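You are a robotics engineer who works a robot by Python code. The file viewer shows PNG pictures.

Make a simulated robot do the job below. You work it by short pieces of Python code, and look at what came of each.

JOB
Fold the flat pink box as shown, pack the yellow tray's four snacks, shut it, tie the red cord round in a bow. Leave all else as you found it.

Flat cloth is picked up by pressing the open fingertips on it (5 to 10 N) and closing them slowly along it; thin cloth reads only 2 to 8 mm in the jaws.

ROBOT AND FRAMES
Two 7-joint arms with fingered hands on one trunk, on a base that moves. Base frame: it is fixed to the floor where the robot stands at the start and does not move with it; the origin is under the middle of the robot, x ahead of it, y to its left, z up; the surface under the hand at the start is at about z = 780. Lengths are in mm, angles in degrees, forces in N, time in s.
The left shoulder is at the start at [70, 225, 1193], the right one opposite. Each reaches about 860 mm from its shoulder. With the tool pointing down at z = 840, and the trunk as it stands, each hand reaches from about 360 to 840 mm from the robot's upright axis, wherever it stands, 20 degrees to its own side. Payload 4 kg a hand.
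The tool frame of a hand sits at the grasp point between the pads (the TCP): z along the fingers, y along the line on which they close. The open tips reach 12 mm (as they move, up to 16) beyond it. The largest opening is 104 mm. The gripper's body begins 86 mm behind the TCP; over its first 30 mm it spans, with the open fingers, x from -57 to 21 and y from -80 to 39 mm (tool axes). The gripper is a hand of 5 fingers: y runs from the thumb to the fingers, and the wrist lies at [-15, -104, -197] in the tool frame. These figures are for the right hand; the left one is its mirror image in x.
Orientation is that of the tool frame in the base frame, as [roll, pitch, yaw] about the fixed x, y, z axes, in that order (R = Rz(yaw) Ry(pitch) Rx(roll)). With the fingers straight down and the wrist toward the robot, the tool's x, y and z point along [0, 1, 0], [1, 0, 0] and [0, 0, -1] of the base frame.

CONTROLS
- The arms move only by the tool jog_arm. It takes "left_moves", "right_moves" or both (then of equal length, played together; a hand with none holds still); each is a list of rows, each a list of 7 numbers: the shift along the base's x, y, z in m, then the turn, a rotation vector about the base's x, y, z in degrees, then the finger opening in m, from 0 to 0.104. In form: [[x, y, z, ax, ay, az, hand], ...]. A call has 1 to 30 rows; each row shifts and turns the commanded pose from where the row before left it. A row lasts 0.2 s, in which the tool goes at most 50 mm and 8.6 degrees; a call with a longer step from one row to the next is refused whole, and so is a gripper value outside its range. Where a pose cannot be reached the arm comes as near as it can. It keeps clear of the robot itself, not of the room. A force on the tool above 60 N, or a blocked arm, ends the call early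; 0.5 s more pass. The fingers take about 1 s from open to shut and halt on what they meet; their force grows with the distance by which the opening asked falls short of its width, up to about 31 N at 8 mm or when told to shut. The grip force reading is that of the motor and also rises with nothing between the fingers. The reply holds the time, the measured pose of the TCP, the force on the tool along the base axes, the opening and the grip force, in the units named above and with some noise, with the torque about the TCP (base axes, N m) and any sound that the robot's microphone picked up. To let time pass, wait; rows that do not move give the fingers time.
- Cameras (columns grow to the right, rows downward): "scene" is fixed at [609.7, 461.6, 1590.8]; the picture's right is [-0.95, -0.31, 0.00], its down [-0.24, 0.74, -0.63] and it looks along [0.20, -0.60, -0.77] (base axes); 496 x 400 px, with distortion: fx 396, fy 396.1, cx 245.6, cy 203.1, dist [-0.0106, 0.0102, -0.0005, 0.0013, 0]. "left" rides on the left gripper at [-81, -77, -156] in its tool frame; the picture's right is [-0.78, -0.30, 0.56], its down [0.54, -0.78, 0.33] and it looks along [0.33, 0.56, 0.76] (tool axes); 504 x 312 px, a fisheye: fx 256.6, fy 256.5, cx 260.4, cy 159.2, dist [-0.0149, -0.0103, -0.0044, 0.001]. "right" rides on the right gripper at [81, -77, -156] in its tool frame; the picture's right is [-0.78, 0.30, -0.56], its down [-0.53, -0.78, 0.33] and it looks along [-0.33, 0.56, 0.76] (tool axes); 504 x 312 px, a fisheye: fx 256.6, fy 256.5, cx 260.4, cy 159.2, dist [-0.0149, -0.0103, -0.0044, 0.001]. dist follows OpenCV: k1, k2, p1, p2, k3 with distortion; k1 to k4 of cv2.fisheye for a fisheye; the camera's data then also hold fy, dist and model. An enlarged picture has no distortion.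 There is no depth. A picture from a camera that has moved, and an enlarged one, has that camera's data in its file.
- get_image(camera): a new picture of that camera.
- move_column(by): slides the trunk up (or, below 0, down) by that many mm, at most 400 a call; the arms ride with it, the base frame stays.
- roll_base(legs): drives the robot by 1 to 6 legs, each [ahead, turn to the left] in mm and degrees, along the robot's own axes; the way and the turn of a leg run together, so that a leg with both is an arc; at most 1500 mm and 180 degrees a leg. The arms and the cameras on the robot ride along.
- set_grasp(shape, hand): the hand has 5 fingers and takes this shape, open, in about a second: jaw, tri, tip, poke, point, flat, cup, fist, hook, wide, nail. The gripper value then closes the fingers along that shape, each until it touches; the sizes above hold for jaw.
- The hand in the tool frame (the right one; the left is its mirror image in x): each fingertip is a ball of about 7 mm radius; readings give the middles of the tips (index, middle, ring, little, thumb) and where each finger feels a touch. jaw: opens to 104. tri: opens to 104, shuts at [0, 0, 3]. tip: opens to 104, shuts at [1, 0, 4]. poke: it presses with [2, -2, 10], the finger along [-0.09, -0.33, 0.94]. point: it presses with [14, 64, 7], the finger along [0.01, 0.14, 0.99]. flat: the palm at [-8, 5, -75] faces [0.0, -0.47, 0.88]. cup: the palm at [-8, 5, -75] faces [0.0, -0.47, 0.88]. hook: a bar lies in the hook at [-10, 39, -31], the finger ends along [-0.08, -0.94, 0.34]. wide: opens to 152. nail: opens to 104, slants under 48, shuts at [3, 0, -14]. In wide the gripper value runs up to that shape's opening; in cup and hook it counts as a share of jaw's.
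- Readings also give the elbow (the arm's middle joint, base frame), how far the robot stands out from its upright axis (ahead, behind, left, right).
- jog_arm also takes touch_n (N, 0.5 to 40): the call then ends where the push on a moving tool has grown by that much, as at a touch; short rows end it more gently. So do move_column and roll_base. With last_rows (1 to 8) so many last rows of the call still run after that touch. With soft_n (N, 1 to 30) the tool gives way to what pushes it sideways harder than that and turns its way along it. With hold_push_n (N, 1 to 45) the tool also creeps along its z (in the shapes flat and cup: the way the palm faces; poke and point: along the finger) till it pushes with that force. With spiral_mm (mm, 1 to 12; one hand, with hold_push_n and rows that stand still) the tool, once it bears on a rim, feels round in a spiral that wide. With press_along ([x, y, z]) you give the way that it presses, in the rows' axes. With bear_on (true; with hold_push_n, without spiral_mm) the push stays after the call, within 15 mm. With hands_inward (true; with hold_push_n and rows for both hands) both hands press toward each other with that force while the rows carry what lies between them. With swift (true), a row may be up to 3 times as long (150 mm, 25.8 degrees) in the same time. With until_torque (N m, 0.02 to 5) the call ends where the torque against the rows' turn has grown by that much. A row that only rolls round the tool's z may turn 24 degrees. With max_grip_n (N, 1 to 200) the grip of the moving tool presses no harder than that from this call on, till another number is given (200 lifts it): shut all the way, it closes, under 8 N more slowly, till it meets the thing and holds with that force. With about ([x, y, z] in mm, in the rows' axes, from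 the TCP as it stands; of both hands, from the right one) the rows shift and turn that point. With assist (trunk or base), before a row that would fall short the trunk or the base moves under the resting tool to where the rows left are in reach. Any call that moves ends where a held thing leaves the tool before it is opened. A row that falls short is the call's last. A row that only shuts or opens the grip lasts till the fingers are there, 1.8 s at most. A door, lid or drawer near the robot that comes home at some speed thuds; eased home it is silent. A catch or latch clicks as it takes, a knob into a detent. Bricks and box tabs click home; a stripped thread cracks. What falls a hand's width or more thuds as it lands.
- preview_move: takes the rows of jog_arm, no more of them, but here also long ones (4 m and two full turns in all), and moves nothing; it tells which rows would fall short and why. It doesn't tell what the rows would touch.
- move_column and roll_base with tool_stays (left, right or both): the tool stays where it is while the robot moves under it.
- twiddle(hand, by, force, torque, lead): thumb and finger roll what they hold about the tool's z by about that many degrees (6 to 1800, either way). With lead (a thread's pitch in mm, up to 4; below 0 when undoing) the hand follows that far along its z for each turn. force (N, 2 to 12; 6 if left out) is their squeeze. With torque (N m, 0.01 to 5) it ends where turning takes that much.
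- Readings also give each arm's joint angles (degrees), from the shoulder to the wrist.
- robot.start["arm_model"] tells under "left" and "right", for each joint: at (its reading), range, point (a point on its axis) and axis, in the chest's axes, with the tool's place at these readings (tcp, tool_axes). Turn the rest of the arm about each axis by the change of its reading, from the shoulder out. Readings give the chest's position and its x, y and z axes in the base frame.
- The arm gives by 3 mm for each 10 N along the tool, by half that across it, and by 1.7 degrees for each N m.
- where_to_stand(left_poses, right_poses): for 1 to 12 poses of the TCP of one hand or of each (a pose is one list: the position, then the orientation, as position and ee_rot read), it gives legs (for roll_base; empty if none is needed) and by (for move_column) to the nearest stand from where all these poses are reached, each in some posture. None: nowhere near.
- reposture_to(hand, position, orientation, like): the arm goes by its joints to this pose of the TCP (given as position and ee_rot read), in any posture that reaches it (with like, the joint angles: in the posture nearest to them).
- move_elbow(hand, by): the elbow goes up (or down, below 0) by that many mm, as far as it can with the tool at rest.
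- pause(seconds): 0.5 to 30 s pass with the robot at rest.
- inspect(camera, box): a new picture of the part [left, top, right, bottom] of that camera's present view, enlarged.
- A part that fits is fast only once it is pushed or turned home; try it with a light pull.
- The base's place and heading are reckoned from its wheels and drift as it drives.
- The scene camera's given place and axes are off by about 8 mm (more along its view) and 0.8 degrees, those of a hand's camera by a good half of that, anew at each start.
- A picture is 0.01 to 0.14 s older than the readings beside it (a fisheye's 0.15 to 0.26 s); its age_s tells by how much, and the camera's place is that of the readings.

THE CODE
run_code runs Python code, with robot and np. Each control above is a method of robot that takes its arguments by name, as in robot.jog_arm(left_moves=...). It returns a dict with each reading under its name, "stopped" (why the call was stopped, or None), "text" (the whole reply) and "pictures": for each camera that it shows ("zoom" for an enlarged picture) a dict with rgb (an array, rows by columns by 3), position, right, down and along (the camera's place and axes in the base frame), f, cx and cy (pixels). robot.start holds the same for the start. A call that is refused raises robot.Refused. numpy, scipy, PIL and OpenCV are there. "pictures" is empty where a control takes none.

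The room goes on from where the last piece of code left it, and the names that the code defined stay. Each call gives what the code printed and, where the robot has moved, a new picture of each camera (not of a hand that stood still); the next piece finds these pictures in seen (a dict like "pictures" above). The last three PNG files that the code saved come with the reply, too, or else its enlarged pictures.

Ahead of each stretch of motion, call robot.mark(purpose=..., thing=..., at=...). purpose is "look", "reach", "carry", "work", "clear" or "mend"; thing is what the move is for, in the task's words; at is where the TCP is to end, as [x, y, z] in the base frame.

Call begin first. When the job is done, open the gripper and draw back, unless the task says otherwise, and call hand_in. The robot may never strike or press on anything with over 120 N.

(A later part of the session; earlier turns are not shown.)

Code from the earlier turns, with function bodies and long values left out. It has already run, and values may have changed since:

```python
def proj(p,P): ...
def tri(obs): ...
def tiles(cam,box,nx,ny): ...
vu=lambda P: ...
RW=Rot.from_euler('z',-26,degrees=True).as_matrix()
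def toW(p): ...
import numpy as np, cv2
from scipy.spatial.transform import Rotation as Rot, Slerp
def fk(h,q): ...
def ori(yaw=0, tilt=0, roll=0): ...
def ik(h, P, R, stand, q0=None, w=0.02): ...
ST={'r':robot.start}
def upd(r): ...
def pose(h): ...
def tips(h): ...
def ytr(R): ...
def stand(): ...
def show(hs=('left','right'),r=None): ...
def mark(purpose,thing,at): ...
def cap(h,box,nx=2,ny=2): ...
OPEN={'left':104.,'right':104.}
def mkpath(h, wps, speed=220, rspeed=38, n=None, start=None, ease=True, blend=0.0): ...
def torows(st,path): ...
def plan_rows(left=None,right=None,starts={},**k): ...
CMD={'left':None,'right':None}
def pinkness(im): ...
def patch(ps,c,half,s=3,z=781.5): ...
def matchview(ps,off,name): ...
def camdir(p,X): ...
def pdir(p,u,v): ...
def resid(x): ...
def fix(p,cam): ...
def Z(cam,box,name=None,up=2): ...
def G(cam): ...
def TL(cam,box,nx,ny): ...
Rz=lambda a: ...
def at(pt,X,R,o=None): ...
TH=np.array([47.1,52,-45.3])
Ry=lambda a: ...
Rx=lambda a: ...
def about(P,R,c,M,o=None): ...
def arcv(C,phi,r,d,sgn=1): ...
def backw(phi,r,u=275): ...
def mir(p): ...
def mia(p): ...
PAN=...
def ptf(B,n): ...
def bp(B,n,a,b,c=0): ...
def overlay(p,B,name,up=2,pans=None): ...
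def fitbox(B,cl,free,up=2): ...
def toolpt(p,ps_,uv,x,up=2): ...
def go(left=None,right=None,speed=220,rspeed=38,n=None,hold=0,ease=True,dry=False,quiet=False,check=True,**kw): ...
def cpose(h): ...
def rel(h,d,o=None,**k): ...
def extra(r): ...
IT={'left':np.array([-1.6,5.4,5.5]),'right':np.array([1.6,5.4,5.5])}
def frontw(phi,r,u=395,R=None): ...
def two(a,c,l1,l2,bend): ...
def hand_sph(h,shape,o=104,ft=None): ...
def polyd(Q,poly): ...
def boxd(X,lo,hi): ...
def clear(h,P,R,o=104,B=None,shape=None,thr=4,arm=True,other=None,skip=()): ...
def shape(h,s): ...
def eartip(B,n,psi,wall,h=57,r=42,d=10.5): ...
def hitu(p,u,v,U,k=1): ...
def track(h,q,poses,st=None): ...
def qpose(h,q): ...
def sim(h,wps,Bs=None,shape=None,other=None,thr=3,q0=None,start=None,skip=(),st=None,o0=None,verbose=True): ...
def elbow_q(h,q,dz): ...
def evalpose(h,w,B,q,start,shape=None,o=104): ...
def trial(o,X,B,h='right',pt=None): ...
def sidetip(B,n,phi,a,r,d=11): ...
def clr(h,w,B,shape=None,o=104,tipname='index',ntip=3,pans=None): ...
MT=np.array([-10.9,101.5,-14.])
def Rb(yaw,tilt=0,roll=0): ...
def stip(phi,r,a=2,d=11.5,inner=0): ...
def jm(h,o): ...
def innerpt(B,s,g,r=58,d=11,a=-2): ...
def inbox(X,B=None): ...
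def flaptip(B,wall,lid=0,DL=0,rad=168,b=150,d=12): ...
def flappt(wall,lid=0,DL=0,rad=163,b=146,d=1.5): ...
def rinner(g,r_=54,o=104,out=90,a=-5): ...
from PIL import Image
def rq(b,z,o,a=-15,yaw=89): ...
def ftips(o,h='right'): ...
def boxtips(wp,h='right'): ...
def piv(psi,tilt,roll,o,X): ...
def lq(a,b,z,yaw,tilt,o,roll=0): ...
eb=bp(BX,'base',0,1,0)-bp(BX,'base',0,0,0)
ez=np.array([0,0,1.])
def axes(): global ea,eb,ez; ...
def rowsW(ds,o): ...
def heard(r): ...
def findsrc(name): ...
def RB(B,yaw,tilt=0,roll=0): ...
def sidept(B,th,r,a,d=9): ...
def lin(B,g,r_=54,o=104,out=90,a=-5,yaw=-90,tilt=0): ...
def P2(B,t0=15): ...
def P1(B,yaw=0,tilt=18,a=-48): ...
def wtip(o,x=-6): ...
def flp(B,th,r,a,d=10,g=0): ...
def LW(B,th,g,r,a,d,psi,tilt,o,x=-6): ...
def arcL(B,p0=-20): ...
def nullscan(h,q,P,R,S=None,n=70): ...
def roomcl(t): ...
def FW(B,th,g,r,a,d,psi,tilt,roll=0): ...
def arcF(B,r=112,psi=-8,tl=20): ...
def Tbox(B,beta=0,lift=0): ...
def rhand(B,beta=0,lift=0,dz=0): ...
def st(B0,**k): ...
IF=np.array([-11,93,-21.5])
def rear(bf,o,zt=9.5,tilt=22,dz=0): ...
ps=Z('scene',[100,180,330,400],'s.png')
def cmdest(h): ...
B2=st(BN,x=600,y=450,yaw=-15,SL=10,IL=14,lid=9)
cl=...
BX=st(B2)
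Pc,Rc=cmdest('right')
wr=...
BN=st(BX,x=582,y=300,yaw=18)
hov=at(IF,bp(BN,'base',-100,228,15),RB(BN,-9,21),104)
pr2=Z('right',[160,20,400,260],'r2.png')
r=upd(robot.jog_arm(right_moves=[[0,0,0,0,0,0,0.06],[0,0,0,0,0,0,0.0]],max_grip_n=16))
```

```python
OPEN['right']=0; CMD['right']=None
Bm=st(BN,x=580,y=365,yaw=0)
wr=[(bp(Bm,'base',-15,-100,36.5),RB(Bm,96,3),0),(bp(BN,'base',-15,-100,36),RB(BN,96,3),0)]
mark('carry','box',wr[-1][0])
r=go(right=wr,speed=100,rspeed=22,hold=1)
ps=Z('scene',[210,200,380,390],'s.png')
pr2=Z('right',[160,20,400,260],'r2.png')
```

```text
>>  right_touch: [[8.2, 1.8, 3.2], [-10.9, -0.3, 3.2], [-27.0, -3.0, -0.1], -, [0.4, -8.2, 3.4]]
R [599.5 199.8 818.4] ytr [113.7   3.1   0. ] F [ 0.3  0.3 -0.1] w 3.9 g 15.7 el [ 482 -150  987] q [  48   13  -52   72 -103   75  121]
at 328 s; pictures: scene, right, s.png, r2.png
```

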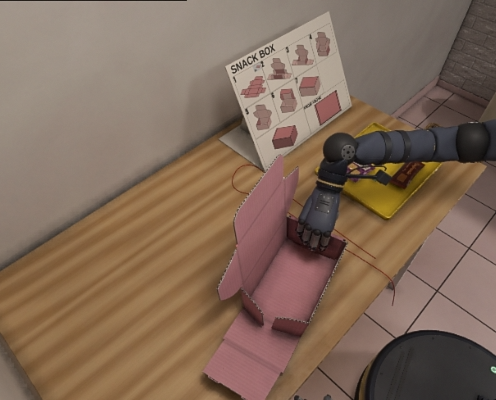

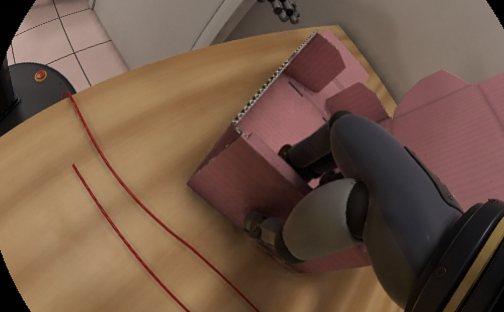

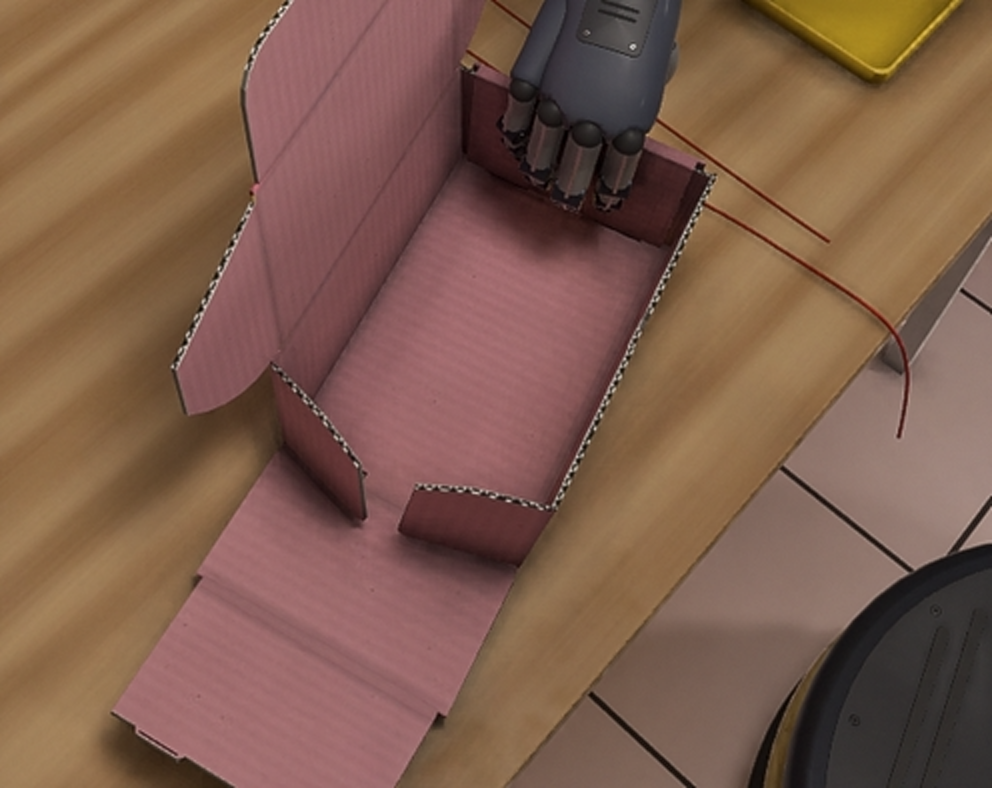

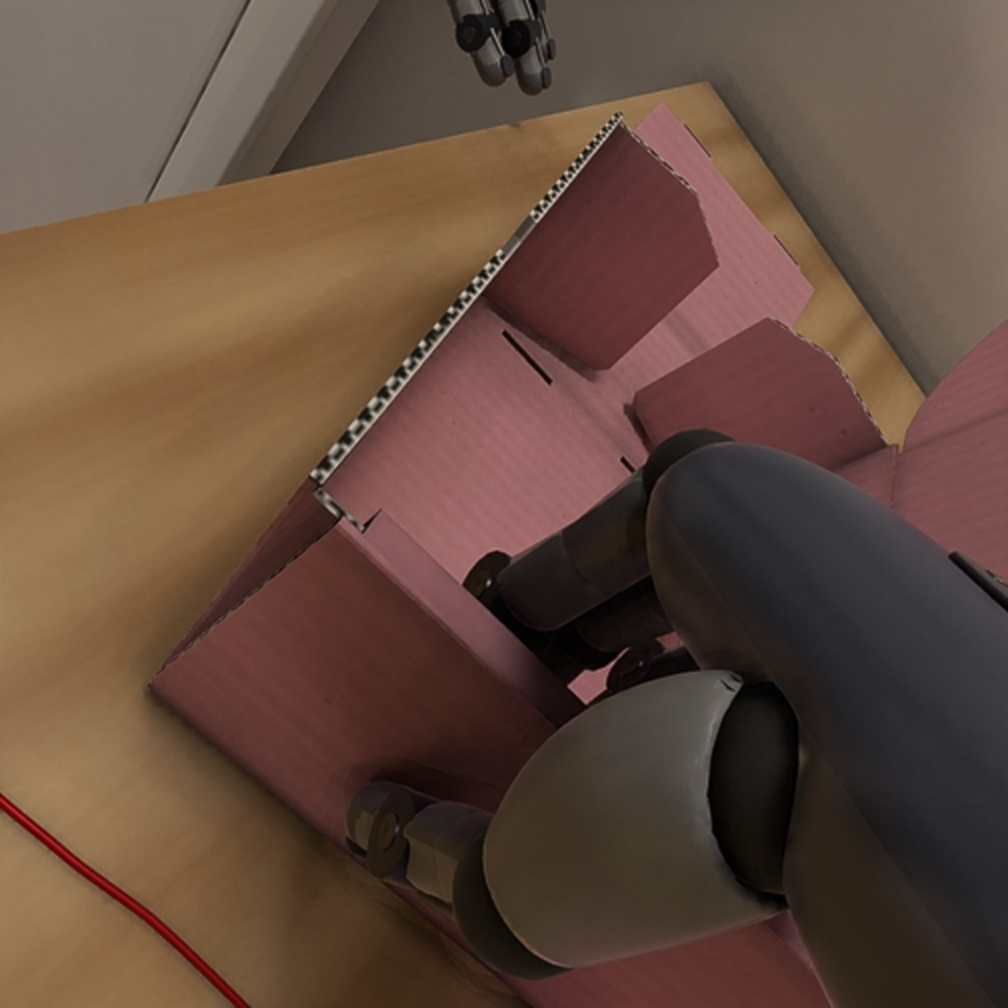

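```python
B2=st(BN,SL=13,IL=8)
cl=[(ps,(112,712),'IL',(62,279.5)),(ps,(195,577),'SL',(68.5,192)),(ps,(445,716),'SL',(-68.5,192)),(ps,(712,176),'F',(-150.5,-105.3)),(ps,(556,508),'F',(-150.5,105.3)),(ps,(273,363),'B',(150.5,105.3)),(ps,(282,448),'base',(67.5,108)),
    (ps,(416,487),'FL',(-131,167.5)),(ps,(363,473),'BL',(131,167.5)),(pr2,(622,116),'F',(-150.5,105.3)),(pr2,(527,357),'base',(-35.3,102)),(pr2,(897,447),'B',(150.5,105.3)),(pr2,(718,265),'FL',(-131,167.5)),(pr2,(768,318),'BL',(131,167.5))]
fitbox(B2,cl,['x','y','yaw','SL','IL','F','B','FL','BL']); BN=st(B2); BX=st(B2); axes()
for n_,ab in [('FL',(-131,167.5)),('BL',(131,167.5))]: print(np.round(inbox(bp(BX,n_,*ab)),1))
Rh=RB(BN,81,22); wa=rear(147,104,dz=5)
PR,RR=pose('right')
wr=[(PR+6*ez,RR,36),(PR+85*ez,RB(BN,93,3),50),(PR+98*ez+75*eb,RB(BN,88,6),80),(wa[0]+78*ez-18*eb,RB(BN,82,17),104),(wa[0]+36*ez,Rh,104),wa]
for w in wr: print(np.round(boxtips(w)[[1,4]]).tolist())
wl=[at(IF,bp(BN,'base',-42,230,13),RB(BN,-9,23),104)]
sim('right',wr,BN,'jaw',thr=8,o0=4)
```

```text
{'x': 589.5, 'y': 301.5, 'yaw': 15.8, 'SL': 2.1, 'IL': 20.6, 'F': 85.8, 'B': 84.5, 'FL': 75.1, 'BL': 69.7} res [2.2 1.3 2.2 3.6 4.5 4.4 4.  3.7 6.7 5.8 5.6 6.2 5.4 6. ]
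[-12.2 121.3  67.8]
[ 15.5 126.9  68.8]
[[-11.0, -74.0, 39.0], [-14.0, -126.0, 38.0]]
[[-9.0, -68.0, 118.0], [-16.0, -133.0, 116.0]]
[[-5.0, 21.0, 134.0], [-20.0, -73.0, 126.0]]
[[-3.0, 131.0, 131.0], [-30.0, 19.0, 97.0]]
[[-2.0, 147.0, 94.0], [-30.0, 39.0, 50.0]]
[[-2.0, 147.0, 58.0], [-30.0, 39.0, 14.0]]
  0 [599 200 824] q [  49   13  -52   72 -103   75  121] el [ 481 -152  989]  thumb-FR -0, thumb-SR -0, index-IR 7, little-IR 6
  1 [599 200 903] q [  53   15  -50   82 -103   80  135] el [ 497 -161 1011]  
  2 [579 272 916] q [  54    7  -52   79 -109   74  144] el [ 494 -113 1012]  
  3 [548 368 900] q [  49   -3  -52   73 -115   59  147] el [462 -63 990]  
  4 [543 385 858] q [  44   -4  -52   67 -113   50  138] el [440 -58 968]  
  5 [543 385 822] q [  42   -5  -52   62 -111   48  132] el [430 -55 960]  ring-BL 4, thumb-base 8, index-FL 4, little-BL -0
at 328 s; pictures: none, as the robot has not moved
```

```python
plz=Z('left',[120,0,380,160],'l.png'); overlay(plz,st(BN,SL=13,IL=8),'l2.png')
```

```text
at 328 s; pictures: l.png, l2.png
```

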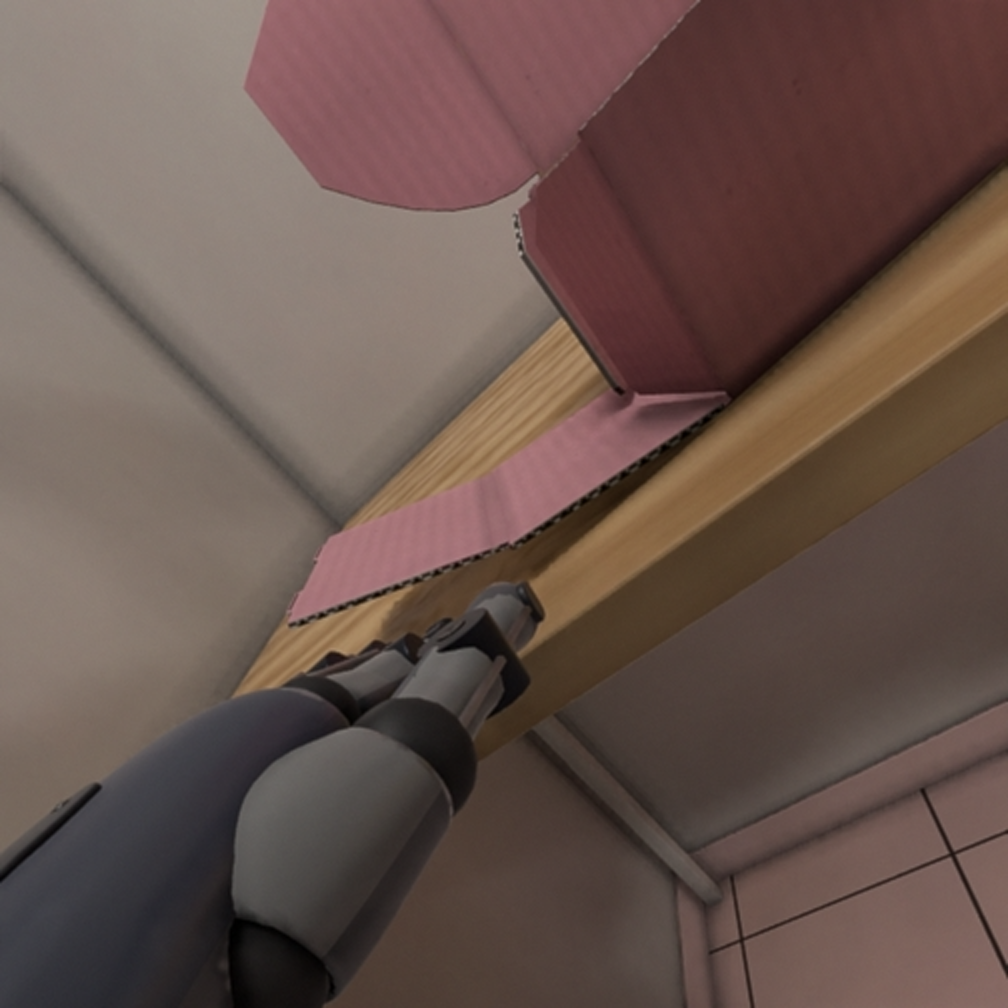

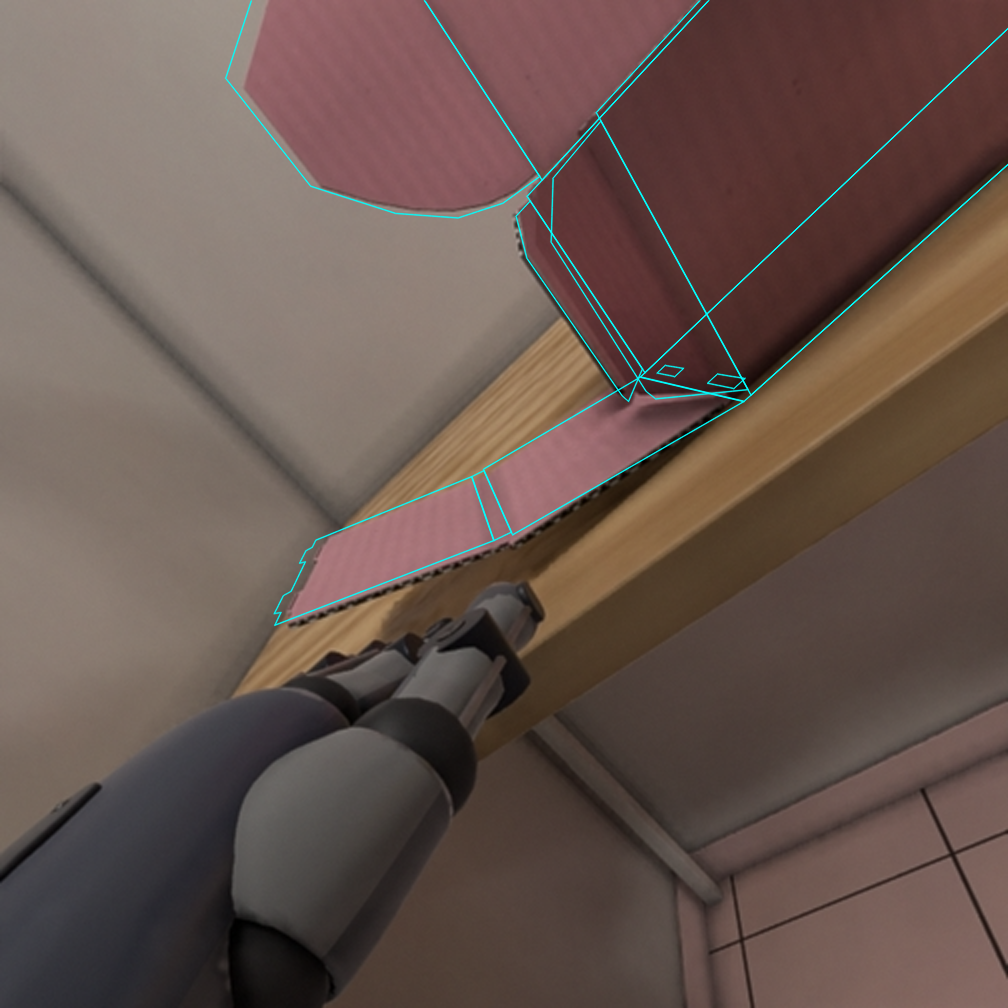

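```python
mark('reach','left ears',wa[0])
OPEN['right']=6
r=go(right=wr[:5],speed=130,rspeed=25,max_grip_n=12)
pr2=Z('right',[200,60,380,240],'r2.png')
overlay(pr2,st(BN,SL=11,IL=10),'r3.png')
```

```text
R [542.7 386.6 858. ] ytr [96.6 21.8 -0.1] F [-0.5 -0.3  0.1] w 99.0 g 0.1 el [462 -69 988] q [  49   -2  -60   68 -107   45  142]
at 331 s; pictures: scene, right, r2.png, r3.png
```

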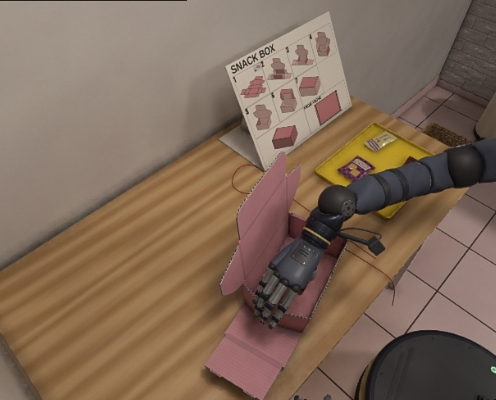

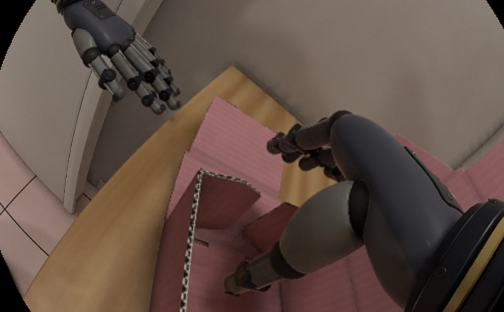

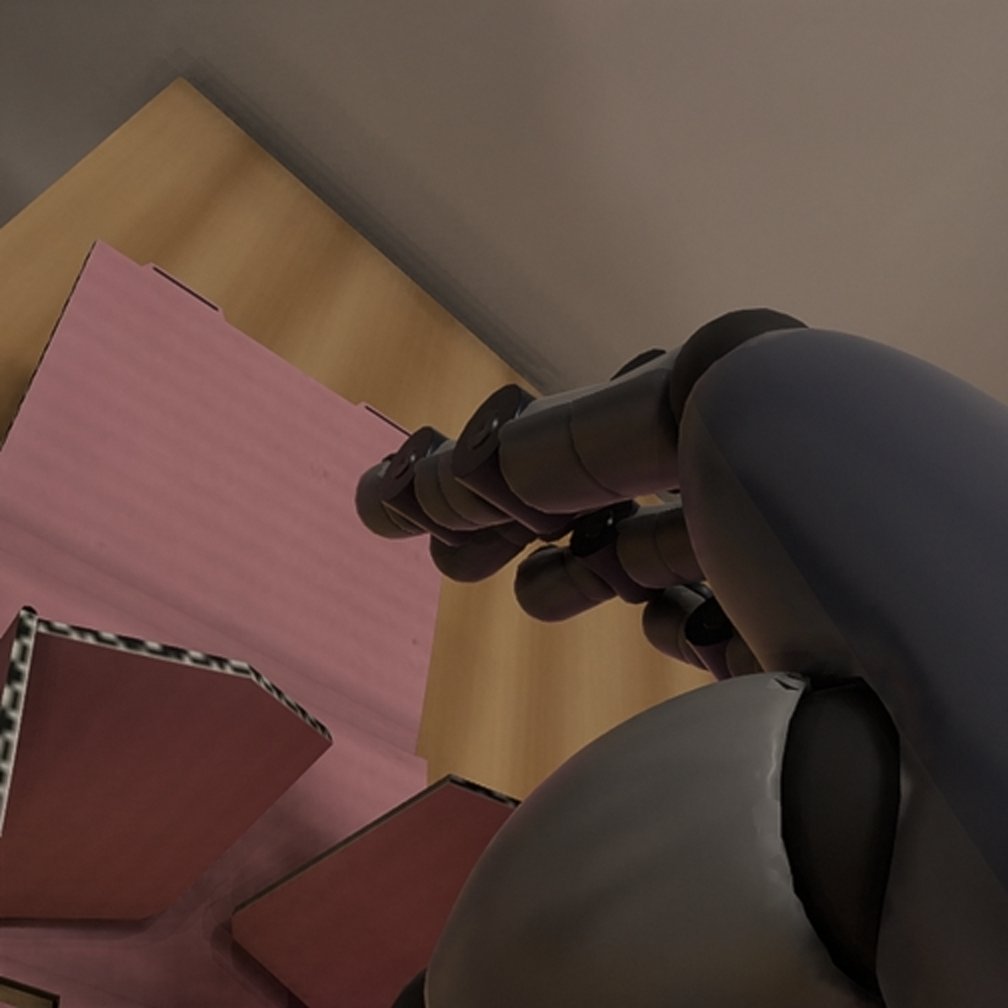

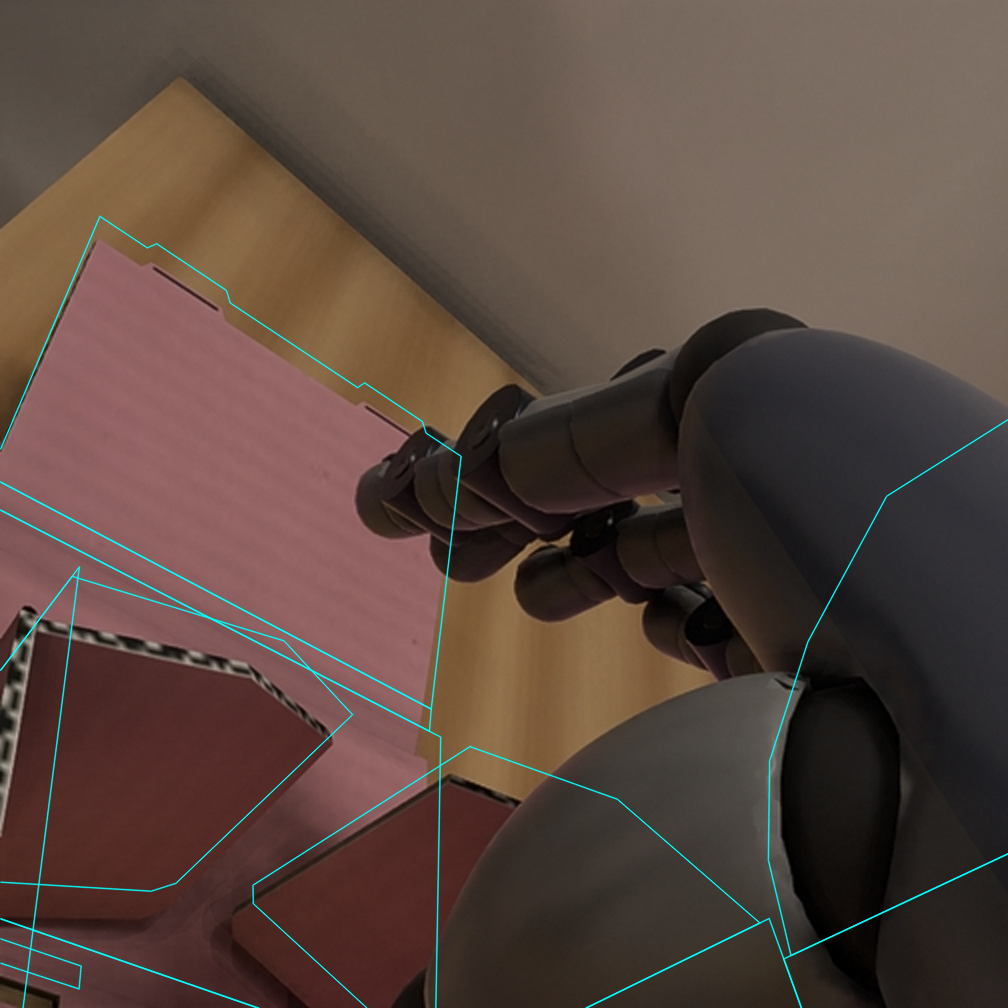

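```python
B2=st(BN,SL=11,IL=10)
cl=[(pr2,(97,241),'IL',(-62,279.5)),(pr2,(427,760),'SL',(68.5,192)),(pr2,(28,610),'F',(-150.5,105.3)),(pr2,(331,738),'FL',(-131,167.5)),(pr2,(450,777),'BL',(131,167.5)),(pr2,(235,915),'BL',(73,167.5)),(pr2,(250,670),'FL',(-145,143)),(pr2,(58,1000),'base',(-22.3,103.5))]
fitbox(B2,cl,['x','y','yaw','SL','IL','FL','BL']); BN=st(B2); BX=st(B2); axes()
for n_,ab in [('FL',(-131,167.5)),('BL',(131,167.5))]: print(np.round(inbox(bp(BX,n_,*ab)),1))
print([np.round(inbox(t),1) for t in tips('right')])
plz=Z('left',[120,0,380,160],'l.png'); overlay(plz,BX,'l.png')
ps=Z('scene',[200,200,370,400],'s.png'); overlay(ps,BX,'s.png')
```

```text
{'x': 585.3, 'y': 290.8, 'yaw': 14.6, 'SL': 9.5, 'IL': 12.0, 'FL': 73.9, 'BL': 69.2} res [2.8 2.1 2.8 0.3 1.7 0.4 1.5 2. ]
[-12.6 122.6  67.7]
[ 15.7 127.4  68.8]
[array([-15.2, 158.6,  93.7]), array([  1.9, 156.7,  94. ]), array([ 18.6, 154.1,  97.6]), array([ 30.6, 140.7, 110.7]), array([-24.4,  50. ,  51.7])]
at 331 s; pictures: l.png, s.png
```

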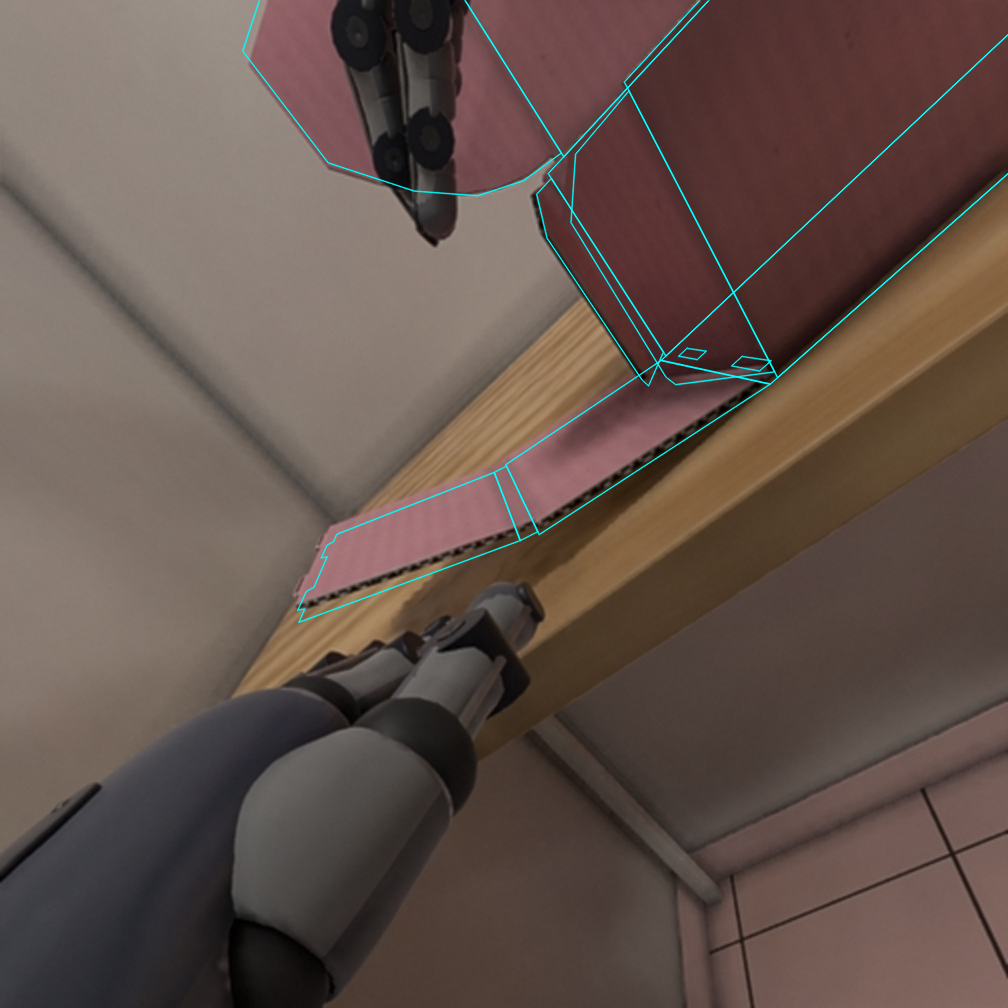

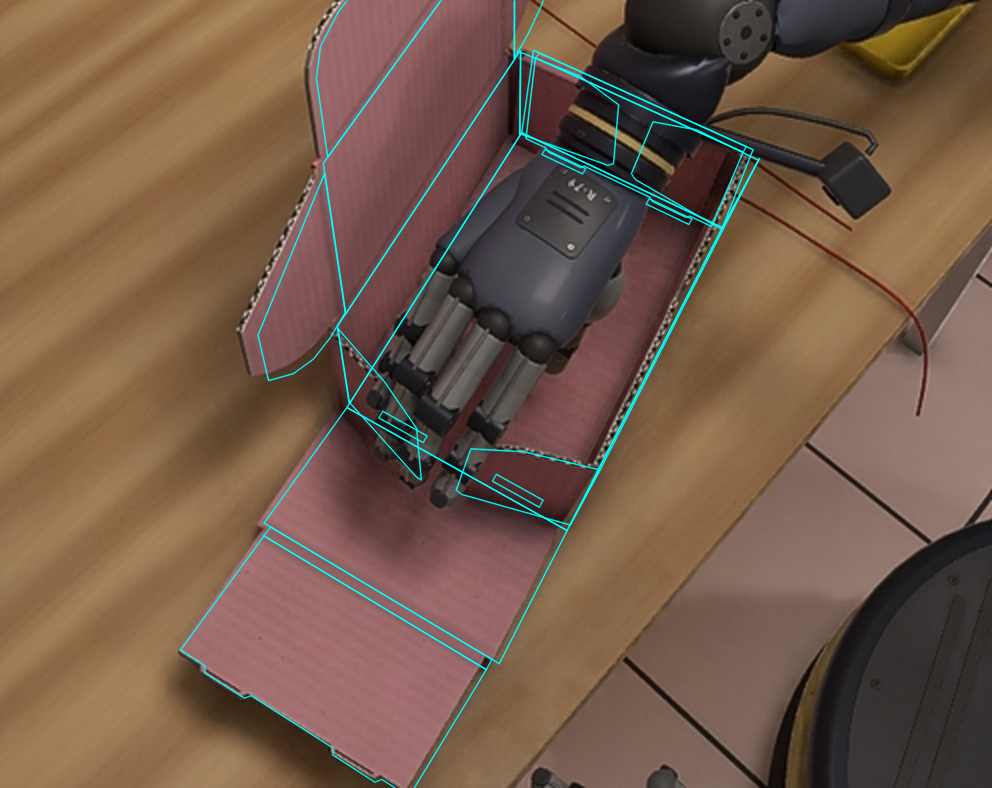

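```python
for n in ['go','sim','rear','FW','LW','lin','at','cmdest','rowsW','bp','ptf','overlay','fitbox','Z','G','boxtips','ftips','sidept','flp','mark','extra','show','upd']:
    try:
        print('-----',n); 
        r=findsrc(n)
        if r is not None: print(r)
    except Exception as e:
        print(n,'ERR',e)
```

```text
,**kw))\n        if not quiet or r['stopped']: extra(r)\n        if r['stopped']:\n            for h in rows: CMD[h]=None; OPEN[h]=pp[h][1][-1][2] if abs(pp[h][1][-1][2]-OPEN[h])<1e-6 else r[h+'_gripper_width']\n            break\n    else:\n        for h in rows: OPEN[h]=pp[h][1][-1][2]; CMD[h]=None if ('hold_push_n' in kw or 'soft_n' in kw) else pp[h][1][-1][:2]\n    if not quiet: show(tuple(rows))\n    return r\n")]
----- sim
[('code43', "def sim(h,wps,Bs=None,shape=None,other=None,thr=3,q0=None,start=None,skip=(),st=None,o0=None,verbose=True):\n    q=np.array(ST['r'][h+'_joint angles'] if q0 is None else q0,float); cur=start or pose(h); o_prev=OPEN[h] if o0 is None else o0\n    for k,w in enumerate(wps):\n        sv=OPEN[h]; OPEN[h]=o_prev; _,pa=mkpath(h,[w],start=cur,speed=75,rspeed=30,ease=False); OPEN[h]=sv\n        tr=track(h,q,[x[:2] for x in pa],st); B=(Bs[k] if isinstance(Bs,list) else Bs); best={}\n        moving=isinstance(Bs,list) and k>0 and Bs[k] is not Bs[k-1]\n        for j,((P,R,o),(q,e,el,wr,sh)) in enumerate(zip(pa,tr)):\n            n,S,r=hand_sph(h,shape or SHAPE[h],o); X=np.r_[P+S@R.T,np.linspace(sh,el,8),np.linspace(el,wr,9)[1:]]; r=np.r_[r,[58]*8,np.linspace(52,40,8)]; n=n+['upper']*8+['fore']*8\n            def rep(nm,d,t):\n                for i in np.where(d<t)[0]:\n                    key=n[i]+'-'+nm\n                    if key not in skip: best[key]=min(best.get(key,99),d[i])\n            for nm,(lo,hi) in ROOM.items():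 rep(nm,boxd(X,lo,hi)-r,thr if nm in('table','tray') else 35)\n            if B is not None and (not moving or j==len(pa)-1):\n                for nm in PAN:\n                    Rp_,t=ptf(B,nm); rep(nm,polyd((X-t)@Rp_,PAN[nm][3])-r,thr)\n            if other is not None:\n                oh='left' if h=='right' else 'right'; n2,S2,r2=hand_sph(oh,other[3] if len(other)>3 else SHAPE[oh],other[2] if len(other)>2 else OPEN[oh]); X2=other[0]+S2@other[1].T\n                rep('other',(np.linalg.norm(X[:,None]-X2[None],axis=2)-r2[None]).min(1)-r,12)\n        cur=pa[-1][:2]; o_prev=pa[-1][2]; emax=max(t[1] for t in tr)\n        if verbose: print(' ',k,np.round(cur[0]).astype(int),'q',np.round(q).astype(int),'el',np.round(el).astype(int),('ERR %.0f'%emax if emax>1 else ''),', '.join('%s %.0f'%kv for kv in best.items()))\n    return q,cur\n")]
----- rear
[('code158', "def rear(bf,o,zt=9.5,tilt=22,dz=0):\n    R=RB(BN,81,tilt); T=ftips(o); m=R@T[1]; t=R@T[4]\n    P=bp(BN,'base',-2,bf,0)-m; P[2]=783+zt-t[2]+dz\n    return (P,R,o)\n")]
----- FW
[('code143', 'def FW(B,th,g,r,a,d,psi,tilt,roll=0): return at(IF,flp(B,th,r,a,d,g),RB(B,psi,tilt,roll),104),st(B,SL=th,IL=g)\n')]
----- LW
[('code141', 'def LW(B,th,g,r,a,d,psi,tilt,o,x=-6): return at(wtip(o,x),flp(B,th,r,a,d,g),RB(B,psi,tilt),o),st(B,SL=th,IL=g)\n')]
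----- lin
[('code137', "def lin(B,g,r_=54,o=104,out=90,a=-5,yaw=-90,tilt=0):\n    H=np.array([108+84*np.cos(np.radians(out))-3,84*np.sin(np.radians(out))+2]); gg=np.radians(g-(90-out))\n    return at(jm('left',o),bp(B,'base',a,H[0]-r_*np.sin(gg)+11*np.cos(gg),H[1]+r_*np.cos(gg)+11*np.sin(gg)),RB(B,yaw,tilt),o)\n")]
----- at
[('code20', 'def at(pt,X,R,o=None): return (np.array(X,float)-R@np.array(pt,float),R,o)\n')]
----- cmdest
[('code160', "def cmdest(h):\n    P,R=pose(h); F=RW.T@np.array(ST['r'][h+'_ft_force']); M=RW.T@np.array(ST['r'][h+'_moment']); z=R[:,2]\n    d=0.3*(F@z)*z+0.15*(F-(F@z)*z)\n    return P-d, Rot.from_rotvec(-np.radians(1.7)*M).as_matrix()@R\n"), ('code161', "def cmdest(h):\n    P,R=pose(h); F=RW.T@np.array(ST['r'][h+'_ft_force']); M=RW.T@np.array(ST['r'][h+'_moment']); z=R[:,2]\n    d=0.5*(F@z)*z+0.2*(F-(F@z)*z)\n    return P-d, Rot.from_rotvec(-np.radians(1.8)*M).as_matrix()@R\n")]
----- rowsW
[('code109', 'def rowsW(ds,o):\n    return [[*(RW@np.array(d,float)/1000),0,0,0,o/1000] for d in ds]\n')]
----- bp
[('code26', 'def bp(B,n,a,b,c=0):\n    R,t=ptf(B,n); return R@np.array([a,b,c],float)+t\n')]
----- ptf
[('code26', "def ptf(B,n):\n    par,hp,ax,_=PAN[n]\n    if par is None: return Rot.from_euler('ZYX',[B['yaw'],B.get('pitch',0),B.get('roll',0)],degrees=True).as_matrix(),np.array([B['x'],B['y'],B['z']])\n    R,t=ptf(B,par); ang=B.get(n,0)\n    if n in('TL','TR','IL','IR'): ang=B.get('I'+n[1],0)/2+(B.get('T'+n[1],0) if n[0]=='T' else -B.get('T'+n[1],0))\n    M=Rot.from_rotvec(np.radians(ang)*np.array(ax,float)).as_matrix(); h=np.array([hp[0],hp[1],0.])\n    return R@M,R@(h-M@h)+t\n")]
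----- overlay
[('code26', "def overlay(p,B,name,up=2,pans=None):\n    im=cv2.resize(p['rgb'],None,fx=up,fy=up,interpolation=cv2.INTER_CUBIC).copy()\n    pol=[(n,PAN[n][3]) for n in (pans or PAN)]+[('base',[(s*21.3,t*99.7),(s*49.3,t*99.7),(s*49.3,t*104.2),(s*21.3,t*104.2)]) for s in(1,-1) for t in(1,-1)]\n    for n,poly in pol:\n        X=np.array([bp(B,n,*q) for q in poly+poly[:1]]); X=np.concatenate([np.linspace(X[i],X[i+1],8) for i in range(len(X)-1)])\n        X=X[(X-p['position'])@p['along']>15]\n        if len(X)>1: cv2.polylines(im,[np.round(((proj(p,X)+.5)*up-.5).clip(-5000,5000)*16).astype(np.int32)],False,(0,255,255),1,cv2.LINE_AA,4)\n    Image.fromarray(im).save(name)\n")]
----- fitbox
[('code26', "def fitbox(B,cl,free,up=2):\n    def f(x):\n        C=dict(B); C.update(zip(free,x)); e=[]\n        for p,uv,n,ab in cl:\n            X=bp(C,n,*ab); d=ray(p,(uv[0]+.5)/up-.5,(uv[1]+.5)/up-.5); e+=list(np.cross(X-p['position'],d))\n        return np.r_[e,0.003*(x-x0)]\n    x0=np.array([B.get(k,0.) for k in free],float); s=least_squares(f,x0); B.update(zip(free,map(float,s.x)))\n    print({k:round(B[k],1) for k in free},'res',np.round(np.linalg.norm(s.fun[:3*len(cl)].reshape(-1,3),axis=1),1))\n")]
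----- Z
[('code14', 'def Z(cam,box,name=None,up=2): return fix(toW(zoom(cam,box,name,up)),cam)\n')]
----- G
[('code14', "def G(cam): return fix(toW(robot.get_image(camera=cam)['pictures'][cam]),cam)\n")]
----- boxtips
[('code97', "def boxtips(wp,h='right'): return np.array([inbox(wp[0]+wp[1]@t) for t in ftips(wp[2],h)])\n")]
----- ftips
[('code97', "def ftips(o,h='right'):\n    T=np.array([[6,7+o/2,4],[-11,7+o/2,4],[-28,8+o/2,0],[-43,10+.45*o,-12-.067*o],[0,-8-o/2,2.5]],float)\n    if h=='left': T[:,0]*=-1\n    return T\n")]
----- sidept
[('code137', "def sidept(B,th,r,a,d=9):\n    t=np.radians(th); return bp(B,'base',a,108+r*np.cos(t)+d*np.sin(t),-1.5+r*np.sin(t)-d*np.cos(t))\n")]
----- flp
[('code141', "def flp(B,th,r,a,d=10,g=0):\n    t=np.radians(th)\n    if g==0: return sidept(B,th,r,a,d)\n    H=np.array([108+86*np.cos(t),-1.5+86*np.sin(t)]); G_=np.radians(th+g); H=H+4*np.array([np.cos(np.radians(th+g/2)),np.sin(np.radians(th+g/2))])\n    return bp(B,'base',a,H[0]+(r-90)*np.cos(G_)+d*np.sin(G_),H[1]+(r-90)*np.sin(G_)-d*np.cos(G_))\n")]
----- mark
[('code11', 'def mark(purpose,thing,at):\n    robot.mark(purpose=purpose,thing=thing,at=[float(round(x,1)) for x in RW@np.array(at,float)])\n')]
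----- extra
[('code11', "def extra(r):\n    t=[l for l in r['text'].split('\\n') if not l.startswith(KNOWN)]\n    if t or r['stopped']: print('  >>',r['stopped'] or '',' | '.join(t))\n"), ('code32', "def extra(r):\n    t=[l for l in r['text'].split('\\n') if not l.startswith(KNOWN) and 'joints allow' not in l and not l.startswith('stopped in') and 'mean force' not in l]\n    t+=[h[0].upper()+'mean '+str(np.round(RW.T@np.array(r[h+'_mean force']),2)) for h in('left','right') if h+'_mean force' in r]\n    if t or r['stopped']: print('  >>',(r['stopped'] or '')[:110],' | '.join(t))\n")]
----- show
[('code11', "def show(hs=('left','right'),r=None):\n    s=ST['r']\n    for h in hs:\n        P,R=pose(h)\n        print(h[0].upper(),np.round(P,1),'ytr',np.round(ytr(R),1),'F',np.round(RW.T@np.array(s[h+'_ft_force']),1),'w',s[h+'_gripper_width'],'g',s[h+'_grasp_force'],'el',np.round(RW.T@np.array(s[h+'_elbow'])).astype(int),'q',np.round(s[h+'_joint angles']).astype(int))\n")]
----- upd
[('code11', "def upd(r):\n    if 'left_position' in r or 'right_position' in r:\n        d=dict(ST['r']); d.update(r); ST['r']=d\n    return r\n")]
at 331 s; pictures: none, as the robot has not moved
```

```python
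def src(n):
    r=findsrc(n)
    print(r[-1][1] if r else None)
for n in ['go','mkpath','rel','ori','RB','shape','Rb','hand_sph','jm','wtip','Tbox','inbox','st','plan','tri','hit']:
    try: src(n)
    except Exception as e: print(n,e)
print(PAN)
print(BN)
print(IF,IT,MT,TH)
show()
```

```text
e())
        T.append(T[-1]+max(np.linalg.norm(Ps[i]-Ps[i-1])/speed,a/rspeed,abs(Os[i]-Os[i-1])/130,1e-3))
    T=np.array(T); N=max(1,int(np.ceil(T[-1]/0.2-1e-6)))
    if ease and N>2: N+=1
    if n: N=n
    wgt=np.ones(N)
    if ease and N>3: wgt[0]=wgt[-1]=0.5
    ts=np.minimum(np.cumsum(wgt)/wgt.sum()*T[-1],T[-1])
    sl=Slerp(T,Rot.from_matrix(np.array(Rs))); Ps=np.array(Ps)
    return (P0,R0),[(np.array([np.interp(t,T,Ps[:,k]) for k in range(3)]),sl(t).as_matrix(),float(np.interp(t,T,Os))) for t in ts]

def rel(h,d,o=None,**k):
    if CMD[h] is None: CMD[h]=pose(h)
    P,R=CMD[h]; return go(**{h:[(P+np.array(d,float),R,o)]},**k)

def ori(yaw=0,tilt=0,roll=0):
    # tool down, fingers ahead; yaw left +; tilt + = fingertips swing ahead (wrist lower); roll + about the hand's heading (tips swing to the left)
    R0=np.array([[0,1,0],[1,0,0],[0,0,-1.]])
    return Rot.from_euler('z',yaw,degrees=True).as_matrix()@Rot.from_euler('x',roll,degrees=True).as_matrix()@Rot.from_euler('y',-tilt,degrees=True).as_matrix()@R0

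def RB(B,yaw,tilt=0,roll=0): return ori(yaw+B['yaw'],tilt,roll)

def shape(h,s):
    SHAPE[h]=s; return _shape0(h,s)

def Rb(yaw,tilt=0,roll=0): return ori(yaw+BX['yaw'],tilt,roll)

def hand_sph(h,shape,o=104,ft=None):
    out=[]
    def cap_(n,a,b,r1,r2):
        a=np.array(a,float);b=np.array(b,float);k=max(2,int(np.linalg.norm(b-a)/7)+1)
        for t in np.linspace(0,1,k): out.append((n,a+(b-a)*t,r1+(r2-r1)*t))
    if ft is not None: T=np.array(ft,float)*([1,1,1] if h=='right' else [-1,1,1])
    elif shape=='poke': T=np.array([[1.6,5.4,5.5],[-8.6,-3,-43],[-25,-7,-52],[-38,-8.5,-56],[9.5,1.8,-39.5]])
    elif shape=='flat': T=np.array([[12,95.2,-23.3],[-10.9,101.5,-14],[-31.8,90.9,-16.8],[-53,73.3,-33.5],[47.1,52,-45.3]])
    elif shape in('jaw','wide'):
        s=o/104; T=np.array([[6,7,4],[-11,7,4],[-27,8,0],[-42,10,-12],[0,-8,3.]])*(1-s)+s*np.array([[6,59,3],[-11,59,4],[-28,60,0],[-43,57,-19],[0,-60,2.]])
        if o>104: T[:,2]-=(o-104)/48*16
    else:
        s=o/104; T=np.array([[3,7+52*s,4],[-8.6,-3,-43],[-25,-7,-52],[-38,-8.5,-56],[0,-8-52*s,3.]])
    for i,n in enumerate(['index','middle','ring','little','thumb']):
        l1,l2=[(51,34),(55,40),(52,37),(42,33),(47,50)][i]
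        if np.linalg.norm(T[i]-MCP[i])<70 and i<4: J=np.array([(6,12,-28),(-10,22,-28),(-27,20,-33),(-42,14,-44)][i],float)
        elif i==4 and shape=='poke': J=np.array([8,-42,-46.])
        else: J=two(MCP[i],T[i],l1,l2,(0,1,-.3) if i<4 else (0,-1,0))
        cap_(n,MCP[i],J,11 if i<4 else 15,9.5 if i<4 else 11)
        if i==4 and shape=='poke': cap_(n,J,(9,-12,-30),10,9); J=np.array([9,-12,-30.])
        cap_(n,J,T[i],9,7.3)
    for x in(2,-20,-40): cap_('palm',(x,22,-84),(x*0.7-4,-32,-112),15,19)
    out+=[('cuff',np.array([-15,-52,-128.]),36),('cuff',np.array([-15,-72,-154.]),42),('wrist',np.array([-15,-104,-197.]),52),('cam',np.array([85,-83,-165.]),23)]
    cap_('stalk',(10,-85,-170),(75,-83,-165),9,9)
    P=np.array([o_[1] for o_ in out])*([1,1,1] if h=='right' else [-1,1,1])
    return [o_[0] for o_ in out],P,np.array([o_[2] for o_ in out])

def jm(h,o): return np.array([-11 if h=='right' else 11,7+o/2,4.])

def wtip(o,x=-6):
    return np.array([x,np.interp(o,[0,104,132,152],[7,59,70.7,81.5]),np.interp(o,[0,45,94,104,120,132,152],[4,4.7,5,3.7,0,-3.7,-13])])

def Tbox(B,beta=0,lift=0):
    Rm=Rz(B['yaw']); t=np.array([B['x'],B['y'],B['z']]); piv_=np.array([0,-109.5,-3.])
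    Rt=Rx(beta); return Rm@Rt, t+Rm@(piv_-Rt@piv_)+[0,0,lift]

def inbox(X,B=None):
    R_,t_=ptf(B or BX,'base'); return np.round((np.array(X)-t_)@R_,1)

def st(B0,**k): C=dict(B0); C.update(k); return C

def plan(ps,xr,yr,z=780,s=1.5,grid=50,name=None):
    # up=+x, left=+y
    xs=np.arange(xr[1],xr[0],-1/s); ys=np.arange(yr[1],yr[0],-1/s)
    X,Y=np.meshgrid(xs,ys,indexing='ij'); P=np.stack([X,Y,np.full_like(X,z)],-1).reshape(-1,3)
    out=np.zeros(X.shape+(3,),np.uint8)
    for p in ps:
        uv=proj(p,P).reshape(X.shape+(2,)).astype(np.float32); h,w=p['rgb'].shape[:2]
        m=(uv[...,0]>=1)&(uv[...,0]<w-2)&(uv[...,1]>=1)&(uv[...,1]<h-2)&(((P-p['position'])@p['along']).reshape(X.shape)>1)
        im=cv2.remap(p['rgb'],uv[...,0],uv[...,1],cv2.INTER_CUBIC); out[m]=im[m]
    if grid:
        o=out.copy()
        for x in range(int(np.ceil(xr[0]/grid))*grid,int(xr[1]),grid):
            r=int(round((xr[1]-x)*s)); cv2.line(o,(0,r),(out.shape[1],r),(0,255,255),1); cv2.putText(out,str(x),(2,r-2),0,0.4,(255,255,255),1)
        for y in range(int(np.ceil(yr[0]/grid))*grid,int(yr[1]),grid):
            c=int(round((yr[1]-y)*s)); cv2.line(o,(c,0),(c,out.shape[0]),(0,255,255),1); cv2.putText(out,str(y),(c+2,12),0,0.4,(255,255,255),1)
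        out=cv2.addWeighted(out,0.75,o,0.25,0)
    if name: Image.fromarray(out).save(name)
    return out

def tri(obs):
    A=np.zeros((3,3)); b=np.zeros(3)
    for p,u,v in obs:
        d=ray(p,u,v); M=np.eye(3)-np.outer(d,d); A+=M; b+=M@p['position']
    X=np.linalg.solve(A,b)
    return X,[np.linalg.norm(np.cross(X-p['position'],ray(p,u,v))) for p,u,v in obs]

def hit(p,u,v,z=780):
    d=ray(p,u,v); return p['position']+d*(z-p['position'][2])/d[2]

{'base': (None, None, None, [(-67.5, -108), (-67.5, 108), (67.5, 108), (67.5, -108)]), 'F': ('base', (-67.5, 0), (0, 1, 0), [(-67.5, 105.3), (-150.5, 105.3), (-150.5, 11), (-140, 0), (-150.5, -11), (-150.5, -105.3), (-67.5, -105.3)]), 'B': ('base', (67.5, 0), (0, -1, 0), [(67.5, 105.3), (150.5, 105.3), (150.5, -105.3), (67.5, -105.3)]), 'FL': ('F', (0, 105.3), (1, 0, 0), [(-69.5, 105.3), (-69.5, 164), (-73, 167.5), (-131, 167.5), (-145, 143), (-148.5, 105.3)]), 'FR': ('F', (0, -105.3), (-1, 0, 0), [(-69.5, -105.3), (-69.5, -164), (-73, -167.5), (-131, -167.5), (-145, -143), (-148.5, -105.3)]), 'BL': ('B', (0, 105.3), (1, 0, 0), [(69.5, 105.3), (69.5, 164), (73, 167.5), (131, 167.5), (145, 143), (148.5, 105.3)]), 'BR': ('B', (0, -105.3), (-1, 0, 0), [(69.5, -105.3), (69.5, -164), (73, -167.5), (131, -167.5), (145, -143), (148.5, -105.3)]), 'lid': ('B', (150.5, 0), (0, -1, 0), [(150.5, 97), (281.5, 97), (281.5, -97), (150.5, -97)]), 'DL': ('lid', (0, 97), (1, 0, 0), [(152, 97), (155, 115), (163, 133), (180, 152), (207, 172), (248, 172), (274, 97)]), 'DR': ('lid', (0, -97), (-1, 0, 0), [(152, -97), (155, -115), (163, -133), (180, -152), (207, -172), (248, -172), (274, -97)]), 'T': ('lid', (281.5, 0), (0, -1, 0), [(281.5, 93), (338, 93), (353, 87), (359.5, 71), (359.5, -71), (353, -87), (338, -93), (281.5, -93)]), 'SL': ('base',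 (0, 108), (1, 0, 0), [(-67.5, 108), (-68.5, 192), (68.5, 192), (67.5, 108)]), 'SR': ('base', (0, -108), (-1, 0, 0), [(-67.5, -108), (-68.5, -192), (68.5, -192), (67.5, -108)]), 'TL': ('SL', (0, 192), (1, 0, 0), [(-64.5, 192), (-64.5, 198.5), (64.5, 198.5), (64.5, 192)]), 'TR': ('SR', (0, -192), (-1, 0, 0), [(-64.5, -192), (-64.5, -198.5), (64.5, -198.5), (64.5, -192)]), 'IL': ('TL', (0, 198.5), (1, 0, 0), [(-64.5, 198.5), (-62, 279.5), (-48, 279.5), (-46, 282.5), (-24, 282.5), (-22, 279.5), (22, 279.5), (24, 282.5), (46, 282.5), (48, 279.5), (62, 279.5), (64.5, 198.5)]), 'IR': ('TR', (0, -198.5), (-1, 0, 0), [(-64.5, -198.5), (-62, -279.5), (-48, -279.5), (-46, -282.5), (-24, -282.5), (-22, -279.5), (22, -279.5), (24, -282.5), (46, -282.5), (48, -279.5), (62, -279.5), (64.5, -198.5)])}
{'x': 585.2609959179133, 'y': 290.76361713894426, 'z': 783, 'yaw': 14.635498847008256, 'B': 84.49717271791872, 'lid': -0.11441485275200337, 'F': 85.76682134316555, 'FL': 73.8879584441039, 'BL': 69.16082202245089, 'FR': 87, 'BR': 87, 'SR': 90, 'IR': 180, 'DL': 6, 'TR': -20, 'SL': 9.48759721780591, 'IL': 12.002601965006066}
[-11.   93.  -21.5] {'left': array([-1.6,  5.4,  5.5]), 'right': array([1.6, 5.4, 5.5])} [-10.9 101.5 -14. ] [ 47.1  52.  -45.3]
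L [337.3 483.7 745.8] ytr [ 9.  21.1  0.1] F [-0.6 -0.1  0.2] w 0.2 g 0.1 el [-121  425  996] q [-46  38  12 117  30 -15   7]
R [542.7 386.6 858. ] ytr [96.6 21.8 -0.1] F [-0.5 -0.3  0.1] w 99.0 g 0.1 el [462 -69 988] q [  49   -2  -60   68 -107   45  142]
at 331 s; pictures: none, as the robot has not moved
```

```python
ps=G('scene'); pl=G('left'); pr=G('right')
Image.fromarray(cv2.resize(ps['rgb'],None,fx=2,fy=2,interpolation=cv2.INTER_CUBIC)).save('a.png')
overlay(pl,BN,'b.png'); overlay(pr,BN,'c.png')
```

```text
at 331 s; pictures: a.png, b.png, c.png
```

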